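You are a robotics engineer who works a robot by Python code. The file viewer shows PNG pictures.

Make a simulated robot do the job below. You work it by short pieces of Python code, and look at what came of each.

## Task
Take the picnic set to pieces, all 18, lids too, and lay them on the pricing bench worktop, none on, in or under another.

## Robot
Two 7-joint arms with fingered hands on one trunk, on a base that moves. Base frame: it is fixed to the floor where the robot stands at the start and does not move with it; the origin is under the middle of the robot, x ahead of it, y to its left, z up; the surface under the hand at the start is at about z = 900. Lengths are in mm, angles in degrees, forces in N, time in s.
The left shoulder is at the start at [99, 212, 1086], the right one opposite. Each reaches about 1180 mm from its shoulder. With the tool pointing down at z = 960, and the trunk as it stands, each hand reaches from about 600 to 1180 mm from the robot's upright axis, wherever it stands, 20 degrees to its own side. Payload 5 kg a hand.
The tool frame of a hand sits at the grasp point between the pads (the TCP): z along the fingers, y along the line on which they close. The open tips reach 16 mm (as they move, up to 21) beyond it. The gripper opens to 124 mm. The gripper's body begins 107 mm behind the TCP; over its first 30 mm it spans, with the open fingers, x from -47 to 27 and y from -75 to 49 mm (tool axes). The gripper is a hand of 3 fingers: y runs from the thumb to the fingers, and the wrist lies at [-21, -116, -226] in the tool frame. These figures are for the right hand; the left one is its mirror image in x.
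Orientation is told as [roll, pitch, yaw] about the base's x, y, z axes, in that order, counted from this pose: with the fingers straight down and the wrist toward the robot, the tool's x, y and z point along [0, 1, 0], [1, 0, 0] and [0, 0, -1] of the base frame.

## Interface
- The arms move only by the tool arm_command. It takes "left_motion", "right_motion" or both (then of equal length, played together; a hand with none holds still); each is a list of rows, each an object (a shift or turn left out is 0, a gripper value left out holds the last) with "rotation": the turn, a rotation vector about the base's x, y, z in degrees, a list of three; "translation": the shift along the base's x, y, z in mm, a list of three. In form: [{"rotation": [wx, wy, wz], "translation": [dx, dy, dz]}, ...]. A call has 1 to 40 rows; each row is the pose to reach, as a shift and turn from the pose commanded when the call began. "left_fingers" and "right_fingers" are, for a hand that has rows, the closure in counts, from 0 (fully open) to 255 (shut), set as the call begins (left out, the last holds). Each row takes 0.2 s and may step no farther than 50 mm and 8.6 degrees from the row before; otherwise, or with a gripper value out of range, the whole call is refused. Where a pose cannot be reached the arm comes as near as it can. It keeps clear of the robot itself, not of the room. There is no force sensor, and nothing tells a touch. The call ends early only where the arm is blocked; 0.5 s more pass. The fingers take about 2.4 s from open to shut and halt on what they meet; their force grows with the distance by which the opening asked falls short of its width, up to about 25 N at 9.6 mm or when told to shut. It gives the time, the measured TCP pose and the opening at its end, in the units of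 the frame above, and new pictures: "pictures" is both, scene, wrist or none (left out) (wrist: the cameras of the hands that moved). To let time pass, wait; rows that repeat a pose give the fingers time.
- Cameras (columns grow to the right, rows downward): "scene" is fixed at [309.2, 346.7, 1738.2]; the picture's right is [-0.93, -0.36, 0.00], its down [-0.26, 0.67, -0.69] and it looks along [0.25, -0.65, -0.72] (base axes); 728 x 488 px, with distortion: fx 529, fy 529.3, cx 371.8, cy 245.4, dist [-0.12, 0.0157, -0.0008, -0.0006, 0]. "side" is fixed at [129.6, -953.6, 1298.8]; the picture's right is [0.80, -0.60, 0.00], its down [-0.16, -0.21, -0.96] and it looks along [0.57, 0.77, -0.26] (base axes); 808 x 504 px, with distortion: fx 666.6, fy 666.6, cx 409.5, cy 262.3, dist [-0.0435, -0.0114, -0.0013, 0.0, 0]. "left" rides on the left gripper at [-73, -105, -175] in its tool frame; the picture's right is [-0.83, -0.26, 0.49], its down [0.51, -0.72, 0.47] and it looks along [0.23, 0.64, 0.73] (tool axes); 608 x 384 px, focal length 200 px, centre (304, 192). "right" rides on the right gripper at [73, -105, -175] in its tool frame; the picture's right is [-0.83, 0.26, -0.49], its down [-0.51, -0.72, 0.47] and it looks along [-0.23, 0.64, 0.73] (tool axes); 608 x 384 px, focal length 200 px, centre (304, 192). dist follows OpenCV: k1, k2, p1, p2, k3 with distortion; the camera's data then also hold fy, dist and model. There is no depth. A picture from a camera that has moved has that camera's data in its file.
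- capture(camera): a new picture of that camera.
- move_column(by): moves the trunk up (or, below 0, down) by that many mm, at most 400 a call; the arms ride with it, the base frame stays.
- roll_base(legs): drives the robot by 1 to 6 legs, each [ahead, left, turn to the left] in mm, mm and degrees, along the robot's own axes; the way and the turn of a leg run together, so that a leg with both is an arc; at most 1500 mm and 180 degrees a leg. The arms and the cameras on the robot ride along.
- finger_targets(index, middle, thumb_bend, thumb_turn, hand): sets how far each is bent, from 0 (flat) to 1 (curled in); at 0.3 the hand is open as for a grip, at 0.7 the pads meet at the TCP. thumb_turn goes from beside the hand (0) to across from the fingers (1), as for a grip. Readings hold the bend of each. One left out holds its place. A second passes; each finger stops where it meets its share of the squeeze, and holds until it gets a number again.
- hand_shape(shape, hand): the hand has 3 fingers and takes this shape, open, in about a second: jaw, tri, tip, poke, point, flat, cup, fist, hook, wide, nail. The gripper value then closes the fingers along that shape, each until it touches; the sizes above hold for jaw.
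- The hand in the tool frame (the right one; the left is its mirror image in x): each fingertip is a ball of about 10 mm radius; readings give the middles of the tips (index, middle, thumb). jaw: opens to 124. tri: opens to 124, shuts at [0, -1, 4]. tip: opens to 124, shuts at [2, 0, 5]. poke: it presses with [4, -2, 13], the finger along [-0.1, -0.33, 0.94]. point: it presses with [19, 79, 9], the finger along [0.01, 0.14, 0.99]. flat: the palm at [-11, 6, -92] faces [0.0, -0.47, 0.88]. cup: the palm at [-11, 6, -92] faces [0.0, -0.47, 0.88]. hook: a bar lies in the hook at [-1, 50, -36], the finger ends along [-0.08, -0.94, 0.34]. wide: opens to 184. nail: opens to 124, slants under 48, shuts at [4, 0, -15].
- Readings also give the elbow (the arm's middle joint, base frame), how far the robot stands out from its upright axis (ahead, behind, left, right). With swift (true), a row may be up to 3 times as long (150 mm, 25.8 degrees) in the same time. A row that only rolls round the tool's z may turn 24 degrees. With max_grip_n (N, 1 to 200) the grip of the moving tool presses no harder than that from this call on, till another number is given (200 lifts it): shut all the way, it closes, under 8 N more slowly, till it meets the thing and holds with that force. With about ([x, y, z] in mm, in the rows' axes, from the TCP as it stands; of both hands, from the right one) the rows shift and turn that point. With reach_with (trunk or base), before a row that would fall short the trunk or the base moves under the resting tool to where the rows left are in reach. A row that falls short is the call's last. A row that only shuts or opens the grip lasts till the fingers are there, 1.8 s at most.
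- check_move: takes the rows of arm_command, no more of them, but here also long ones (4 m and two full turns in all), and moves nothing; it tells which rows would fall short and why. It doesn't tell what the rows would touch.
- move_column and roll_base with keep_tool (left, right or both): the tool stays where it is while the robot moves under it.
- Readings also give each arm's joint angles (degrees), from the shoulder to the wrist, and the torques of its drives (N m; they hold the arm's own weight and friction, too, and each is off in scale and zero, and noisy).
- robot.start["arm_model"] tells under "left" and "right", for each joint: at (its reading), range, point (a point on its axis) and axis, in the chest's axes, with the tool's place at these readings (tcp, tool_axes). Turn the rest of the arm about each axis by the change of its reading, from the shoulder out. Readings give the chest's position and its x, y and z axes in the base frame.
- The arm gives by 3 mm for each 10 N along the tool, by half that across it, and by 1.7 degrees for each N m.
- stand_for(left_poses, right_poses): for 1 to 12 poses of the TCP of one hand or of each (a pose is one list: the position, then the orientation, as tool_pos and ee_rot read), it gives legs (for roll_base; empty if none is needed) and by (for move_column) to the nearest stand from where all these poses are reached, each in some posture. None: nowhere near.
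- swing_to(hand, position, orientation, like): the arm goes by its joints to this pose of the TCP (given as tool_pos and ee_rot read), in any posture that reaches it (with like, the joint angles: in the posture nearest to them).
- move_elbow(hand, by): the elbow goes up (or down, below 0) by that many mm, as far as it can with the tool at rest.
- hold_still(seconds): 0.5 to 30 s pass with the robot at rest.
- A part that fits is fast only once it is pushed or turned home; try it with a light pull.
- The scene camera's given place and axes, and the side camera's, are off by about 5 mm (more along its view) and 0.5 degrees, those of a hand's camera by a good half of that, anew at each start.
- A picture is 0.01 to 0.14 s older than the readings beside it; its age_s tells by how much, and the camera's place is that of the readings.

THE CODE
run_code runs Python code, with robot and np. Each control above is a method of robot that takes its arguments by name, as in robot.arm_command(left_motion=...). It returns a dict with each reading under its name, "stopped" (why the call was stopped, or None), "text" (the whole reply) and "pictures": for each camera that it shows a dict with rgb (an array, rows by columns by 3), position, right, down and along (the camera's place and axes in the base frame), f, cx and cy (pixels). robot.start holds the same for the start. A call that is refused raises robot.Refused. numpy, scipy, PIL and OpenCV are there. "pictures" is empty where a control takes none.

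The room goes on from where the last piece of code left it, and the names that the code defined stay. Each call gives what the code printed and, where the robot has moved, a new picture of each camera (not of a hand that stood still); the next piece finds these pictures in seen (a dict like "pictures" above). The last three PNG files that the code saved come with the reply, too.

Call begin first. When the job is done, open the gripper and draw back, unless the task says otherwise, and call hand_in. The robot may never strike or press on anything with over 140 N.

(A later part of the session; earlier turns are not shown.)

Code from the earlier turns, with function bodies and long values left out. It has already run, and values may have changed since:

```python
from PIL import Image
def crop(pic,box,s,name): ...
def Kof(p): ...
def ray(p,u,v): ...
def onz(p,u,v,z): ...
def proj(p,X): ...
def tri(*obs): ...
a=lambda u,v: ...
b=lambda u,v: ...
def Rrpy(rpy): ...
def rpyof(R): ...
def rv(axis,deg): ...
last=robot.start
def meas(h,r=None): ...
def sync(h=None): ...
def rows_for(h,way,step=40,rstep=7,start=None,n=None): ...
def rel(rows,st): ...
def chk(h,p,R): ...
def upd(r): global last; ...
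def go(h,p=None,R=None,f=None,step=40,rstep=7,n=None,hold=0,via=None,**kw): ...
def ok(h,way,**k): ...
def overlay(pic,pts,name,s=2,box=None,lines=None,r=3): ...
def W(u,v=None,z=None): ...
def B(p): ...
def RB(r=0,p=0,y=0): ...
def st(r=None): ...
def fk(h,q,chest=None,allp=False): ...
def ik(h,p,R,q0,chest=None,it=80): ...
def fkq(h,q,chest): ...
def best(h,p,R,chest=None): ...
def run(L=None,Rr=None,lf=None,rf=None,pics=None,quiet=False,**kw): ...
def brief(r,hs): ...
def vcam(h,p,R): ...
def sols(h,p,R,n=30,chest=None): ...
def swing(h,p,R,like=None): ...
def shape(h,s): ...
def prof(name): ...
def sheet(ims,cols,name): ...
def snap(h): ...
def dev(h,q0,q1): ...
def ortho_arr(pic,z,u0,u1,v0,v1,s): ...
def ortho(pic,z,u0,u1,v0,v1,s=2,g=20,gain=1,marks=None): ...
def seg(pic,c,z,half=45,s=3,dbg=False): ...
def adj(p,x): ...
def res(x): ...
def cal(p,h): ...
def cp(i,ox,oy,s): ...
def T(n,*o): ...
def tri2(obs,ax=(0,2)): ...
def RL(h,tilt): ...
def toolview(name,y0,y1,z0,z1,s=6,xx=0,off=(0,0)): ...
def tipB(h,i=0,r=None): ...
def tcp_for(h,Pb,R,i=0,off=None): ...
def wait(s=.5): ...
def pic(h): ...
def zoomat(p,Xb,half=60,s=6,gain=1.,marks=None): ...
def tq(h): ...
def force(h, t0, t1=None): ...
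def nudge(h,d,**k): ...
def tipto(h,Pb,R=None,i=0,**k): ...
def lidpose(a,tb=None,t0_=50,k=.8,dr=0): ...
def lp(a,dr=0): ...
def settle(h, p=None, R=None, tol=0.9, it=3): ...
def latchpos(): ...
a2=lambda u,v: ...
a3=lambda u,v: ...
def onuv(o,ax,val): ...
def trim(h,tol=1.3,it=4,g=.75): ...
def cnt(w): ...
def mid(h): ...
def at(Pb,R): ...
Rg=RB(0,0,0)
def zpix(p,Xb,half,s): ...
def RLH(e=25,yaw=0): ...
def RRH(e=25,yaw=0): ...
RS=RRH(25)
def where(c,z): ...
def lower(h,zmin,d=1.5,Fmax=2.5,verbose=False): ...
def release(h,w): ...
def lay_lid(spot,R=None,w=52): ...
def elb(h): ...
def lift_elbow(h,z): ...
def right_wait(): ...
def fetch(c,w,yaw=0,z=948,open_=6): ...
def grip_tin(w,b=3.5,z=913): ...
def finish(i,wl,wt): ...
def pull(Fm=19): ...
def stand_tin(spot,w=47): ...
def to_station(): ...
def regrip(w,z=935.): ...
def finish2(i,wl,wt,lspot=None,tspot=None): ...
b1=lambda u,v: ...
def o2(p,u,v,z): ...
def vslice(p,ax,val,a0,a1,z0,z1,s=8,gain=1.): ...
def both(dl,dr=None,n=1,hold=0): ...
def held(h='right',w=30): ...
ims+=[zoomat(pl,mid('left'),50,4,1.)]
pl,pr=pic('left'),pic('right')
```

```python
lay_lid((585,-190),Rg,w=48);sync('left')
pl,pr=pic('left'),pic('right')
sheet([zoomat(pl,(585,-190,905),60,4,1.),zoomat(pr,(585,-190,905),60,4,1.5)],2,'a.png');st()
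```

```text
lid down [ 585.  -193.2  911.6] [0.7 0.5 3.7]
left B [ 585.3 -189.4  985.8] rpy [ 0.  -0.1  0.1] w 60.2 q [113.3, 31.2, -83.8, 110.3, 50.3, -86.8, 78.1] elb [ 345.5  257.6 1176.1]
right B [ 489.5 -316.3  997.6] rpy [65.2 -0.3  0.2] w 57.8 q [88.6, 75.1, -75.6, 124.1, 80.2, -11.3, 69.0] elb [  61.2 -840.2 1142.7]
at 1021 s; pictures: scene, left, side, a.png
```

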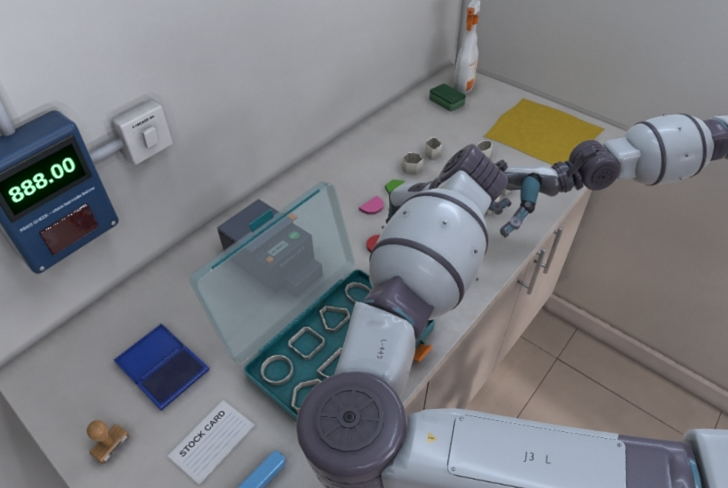

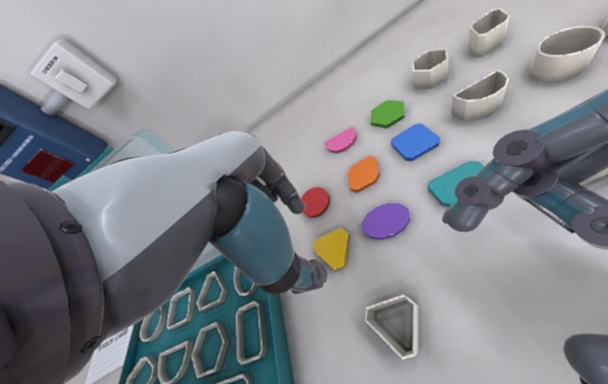

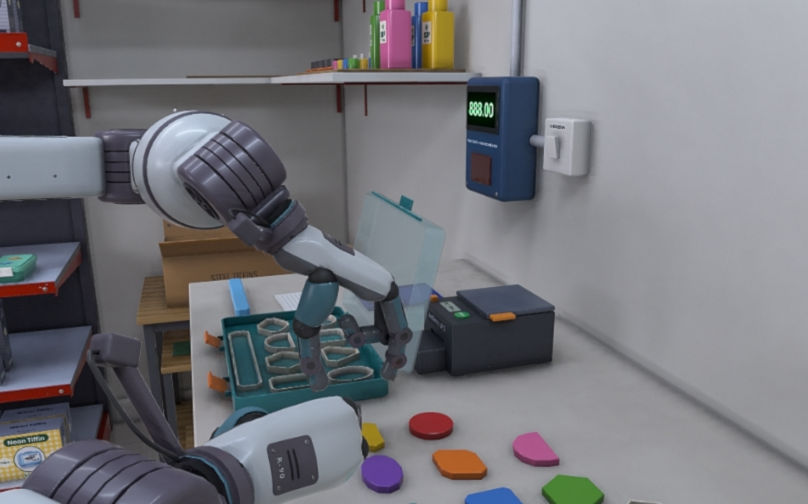

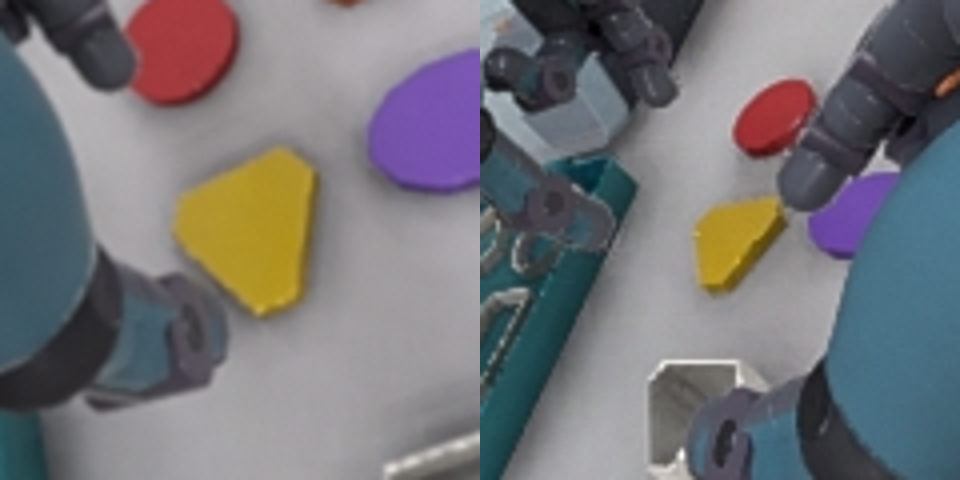

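```python
go('left',at((500,-20,1080),Rg),Rg,via=[(at((560,-190,1060),Rg),Rg)],quiet=True)
lift_elbow('left',1220)
go('right',at((485,-340,1060),RS),RS,quiet=True,step=25)
go('right',at((520,-480,1080),Rg),Rg,quiet=True,hold=2);lift_elbow('right',1200)
st()
way=[(at((480,200,1090),Rg),Rg),(at((480,420,1060),Rg),Rg)]
print(ok('left',way))
```

```text
left B [ 501.1  -19.7 1087.8] rpy [-0.1  0.1  0.1] w 60.2 q [118.9, 54.4, -75.9, 127.0, 63.2, -89.0, 70.1] elb [ 225.4  403.9 1221.4]
right B [ 520.4 -479.1 1084.9] rpy [ 0.1 -0.3 -0.1] w 57.8 q [115.7, 70.3, -73.2, 122.8, 66.9, -79.1, 53.1] elb [ 116.  -823.5 1213.8]
(True, 'every row is in reach')
at 1028 s; pictures: scene, right, left, side
```

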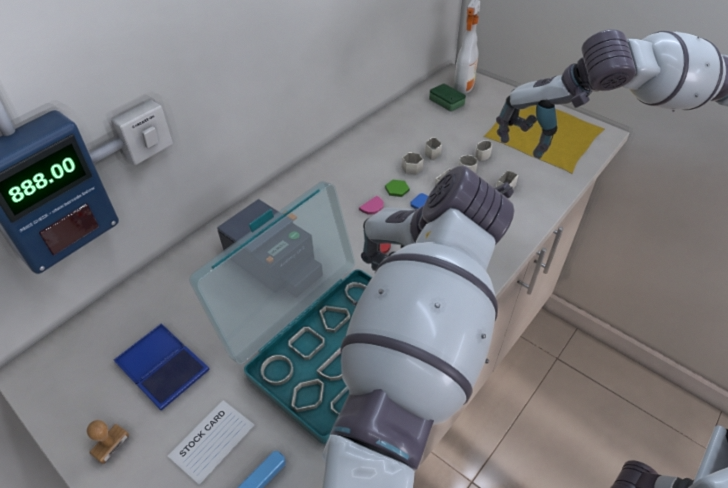

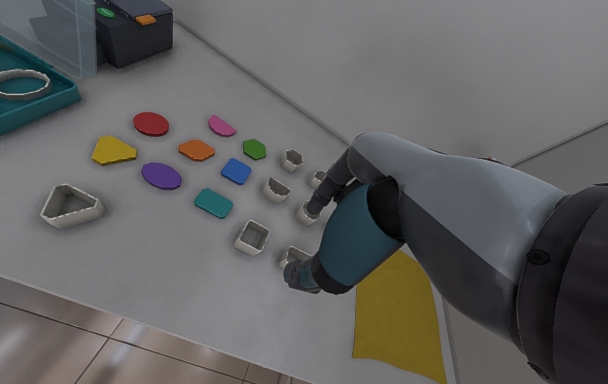

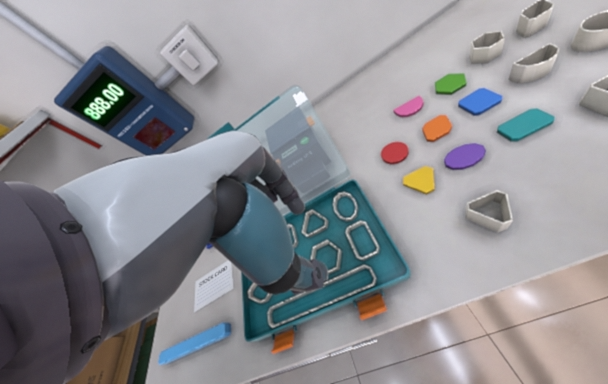

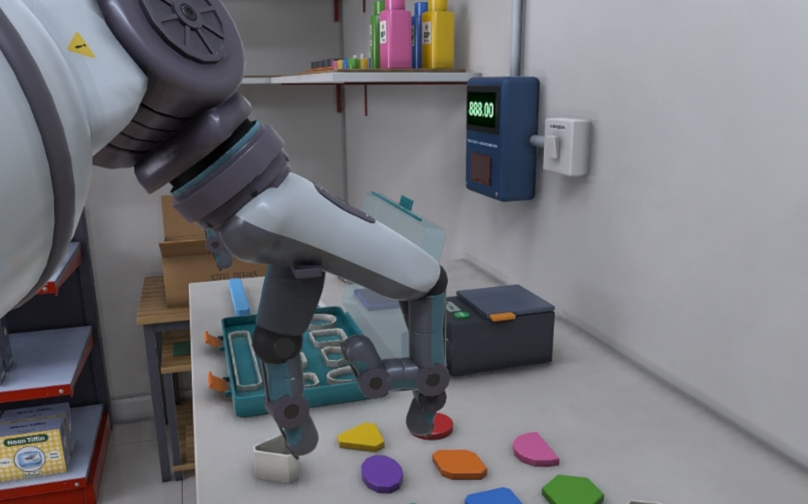

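```python
go('left',at((480,200,1060),Rg),Rg,quiet=True,hold=2,step=35);p1=pic('left');st()
go('left',at((470,430,1000),Rg),Rg,via=[(at((470,430,1060),Rg),Rg)],quiet=True,hold=2,step=30);p2=pic('left');st()
ortho(p1,912,420,700,-120,240,s=3,g=0).save('a.png')
zoomat(p2,(492,372,912),110,4.5).save('b.png')
```

```text
left B [ 481.3  197.5 1064.4] rpy [-0.1  0.1  0.1] w 60.2 q [110.3, 80.3, -71.2, 125.3, 68.6, -73.0, 46.8] elb [  33.6  502.2 1213.4]
right B [ 522.5 -480.3 1082.6] rpy [ 0.1 -0.2 -0.1] w 57.8 q [115.1, 70.3, -73.6, 122.8, 66.5, -78.7, 53.2] elb [ 116.6 -827.  1216.3]
left B [ 474.2  430.5 1005.8] rpy [-0.1  0.1  0.1] w 60.2 q [100.4, 94.2, -70.5, 107.2, 82.0, -54.5, 16.2] elb [ -80.5  516.7 1225.9]
right B [ 521.5 -478.5 1083.2] rpy [ 0.1 -0.2 -0.1] w 57.8 q [115.6, 70.3, -73.2, 122.8, 66.8, -79.1, 53.1] elb [ 119.4 -825.6 1213.5]
at 1033 s; pictures: scene, left, side, a.png, b.png
```

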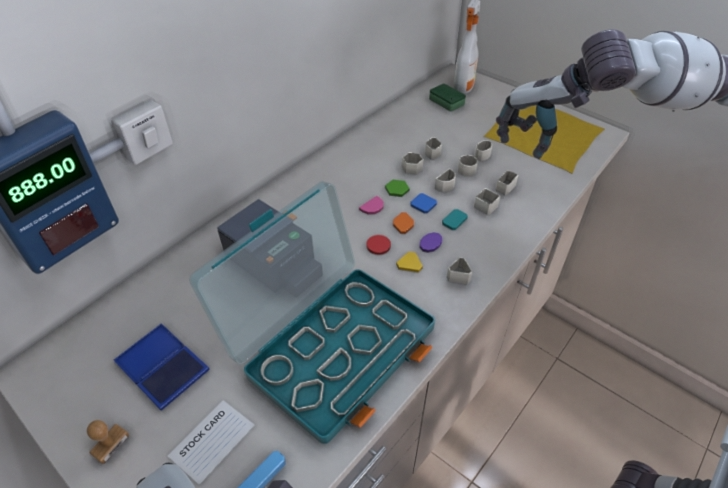

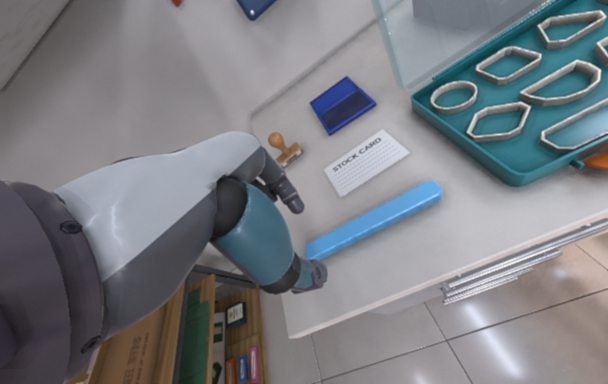

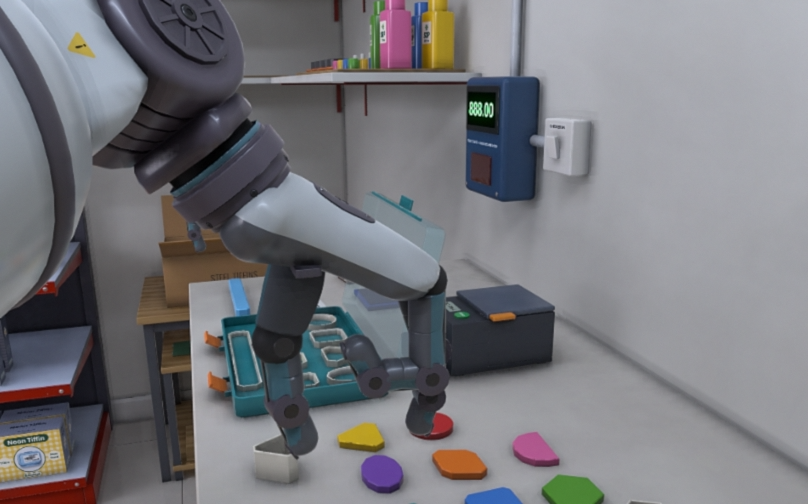

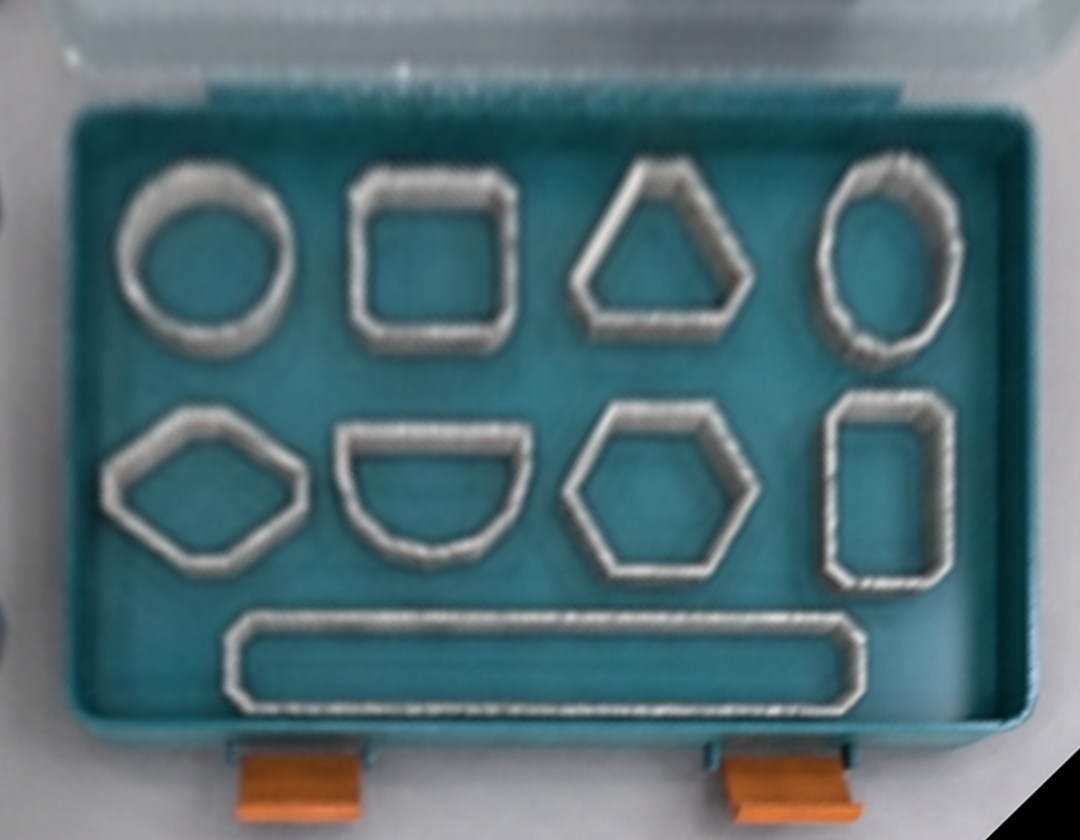

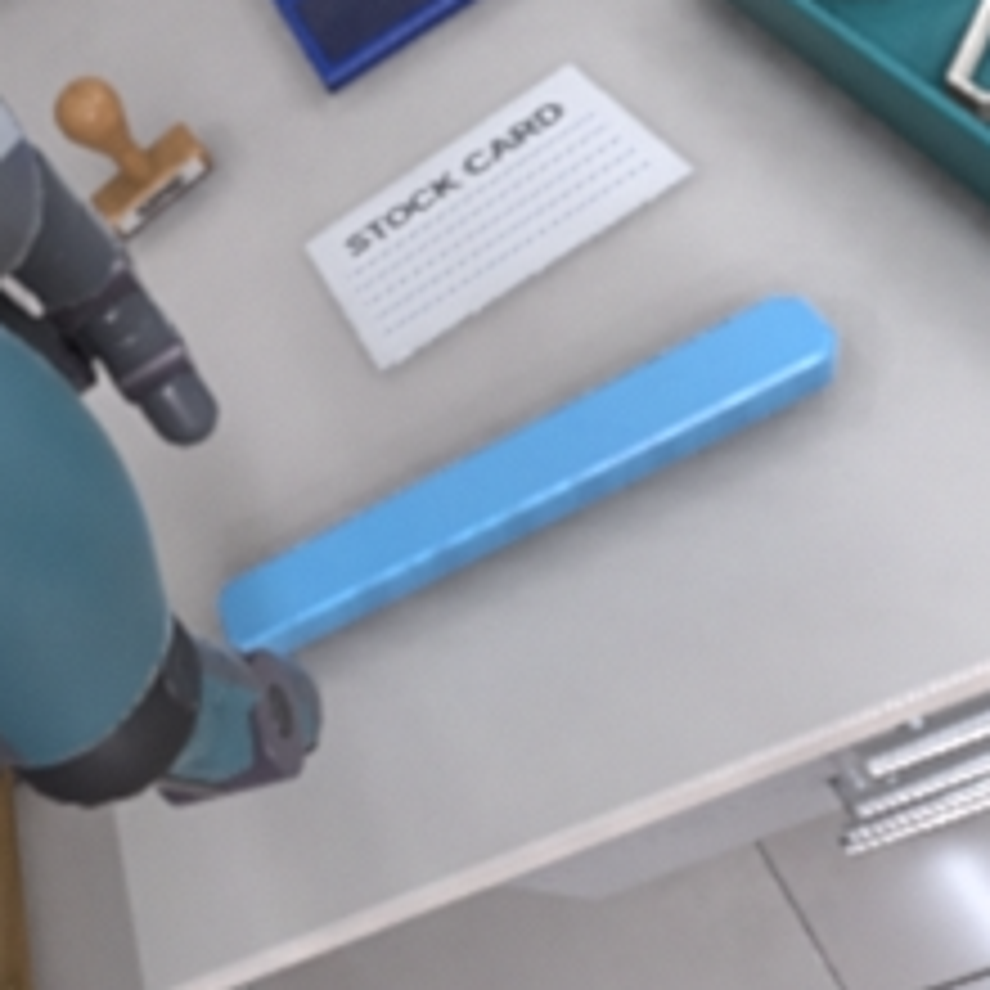

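```python
go('left',at((450,200,1120),Rg),Rg,via=[(at((470,430,1100),Rg),Rg)],quiet=True,hold=1,step=35)
go('right',at((480,-480,1120),Rg),Rg,quiet=True,hold=1,step=30)
go('left',f=0,hold=2,quiet=True);go('right',f=0,hold=2,quiet=True)
pl,pr=pic('left'),pic('right')
r=upd(robot.roll_base(legs=[[-220,0,0]]));print(r['stopped']);wait(2);sync();st()
ps=robot.capture(camera='scene')['pictures']['scene']
Image.fromarray(ps['rgb']).crop((150,110,570,488)).resize((1260,1134),Image.BICUBIC).save('a.png')
```

```text
!! right pos err [ 2.4  2.7 -2.2]
None
left B [ 230.6  197.  1125.9] rpy [-0.1  0.1  0.1] w 117.1 q [105.0, 80.7, -56.1, 127.2, 74.2, -81.3, 45.3] elb [-196.6  504.2 1210. ]
right B [ 260.3 -479.2 1122.5] rpy [ 0.1 -0.2 -0.1] w 117.2 q [117.6, 72.5, -70.3, 126.9, 70.8, -83.0, 53.9] elb [-124.3 -834.9 1224.6]
at 1054 s; pictures: scene, right, left, side, a.png
```

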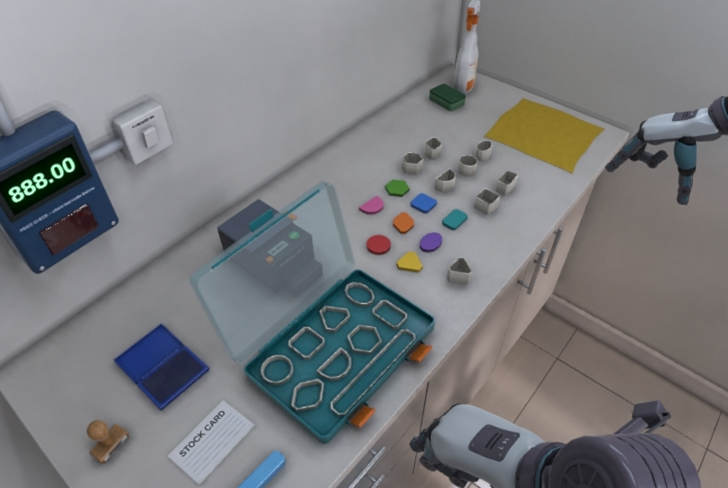

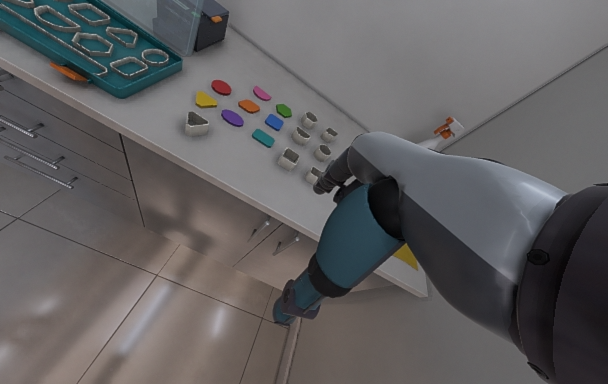

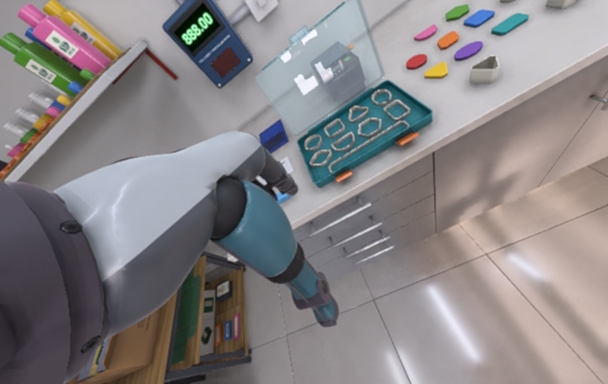

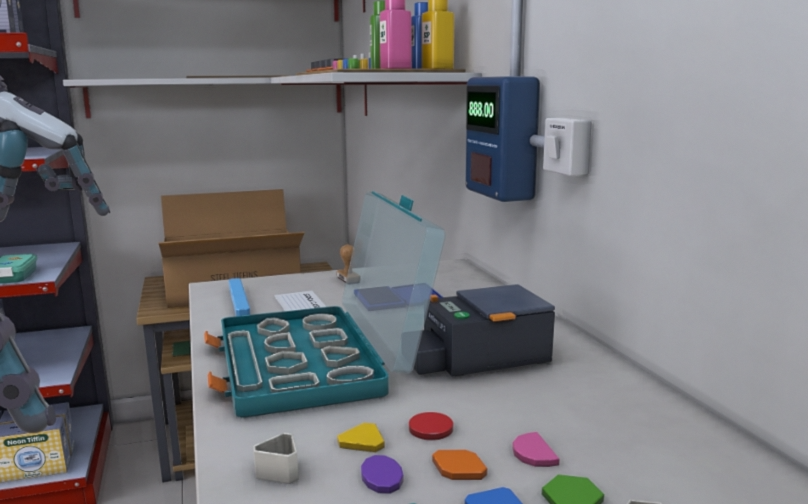

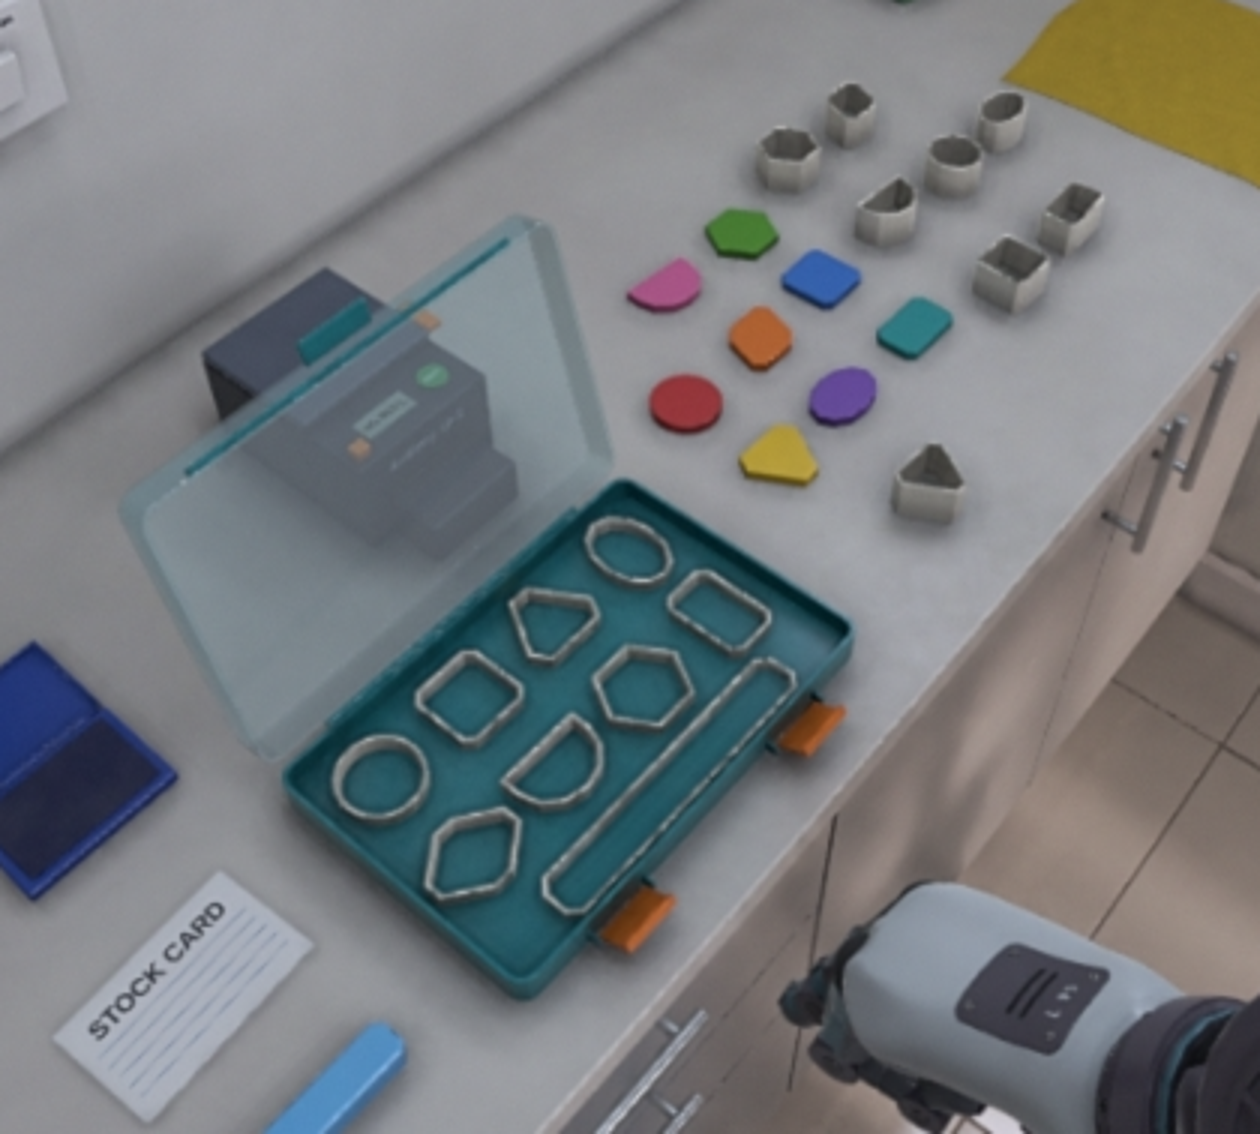

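```python
s0=robot.start['pictures']
ims=[Image.fromarray(s0['scene']['rgb']),Image.fromarray(ps['rgb'])]
sheet(ims,2,'a.png')
```

```text
at 1054 s; pictures: a.png
```

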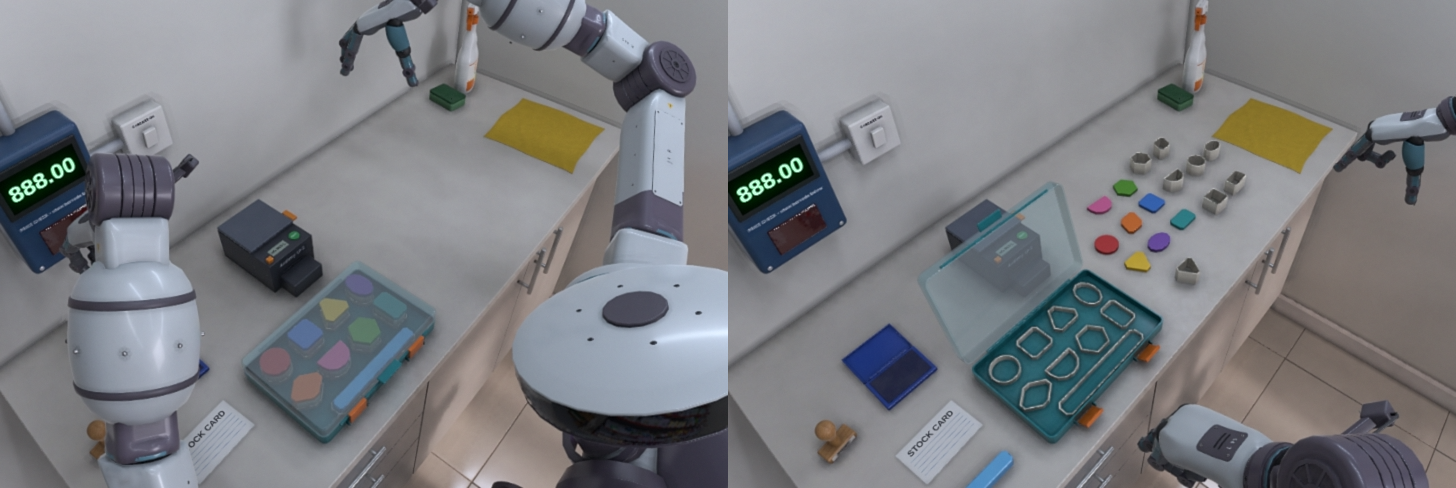

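Request:
hand_in()

```text
Handed in.
```

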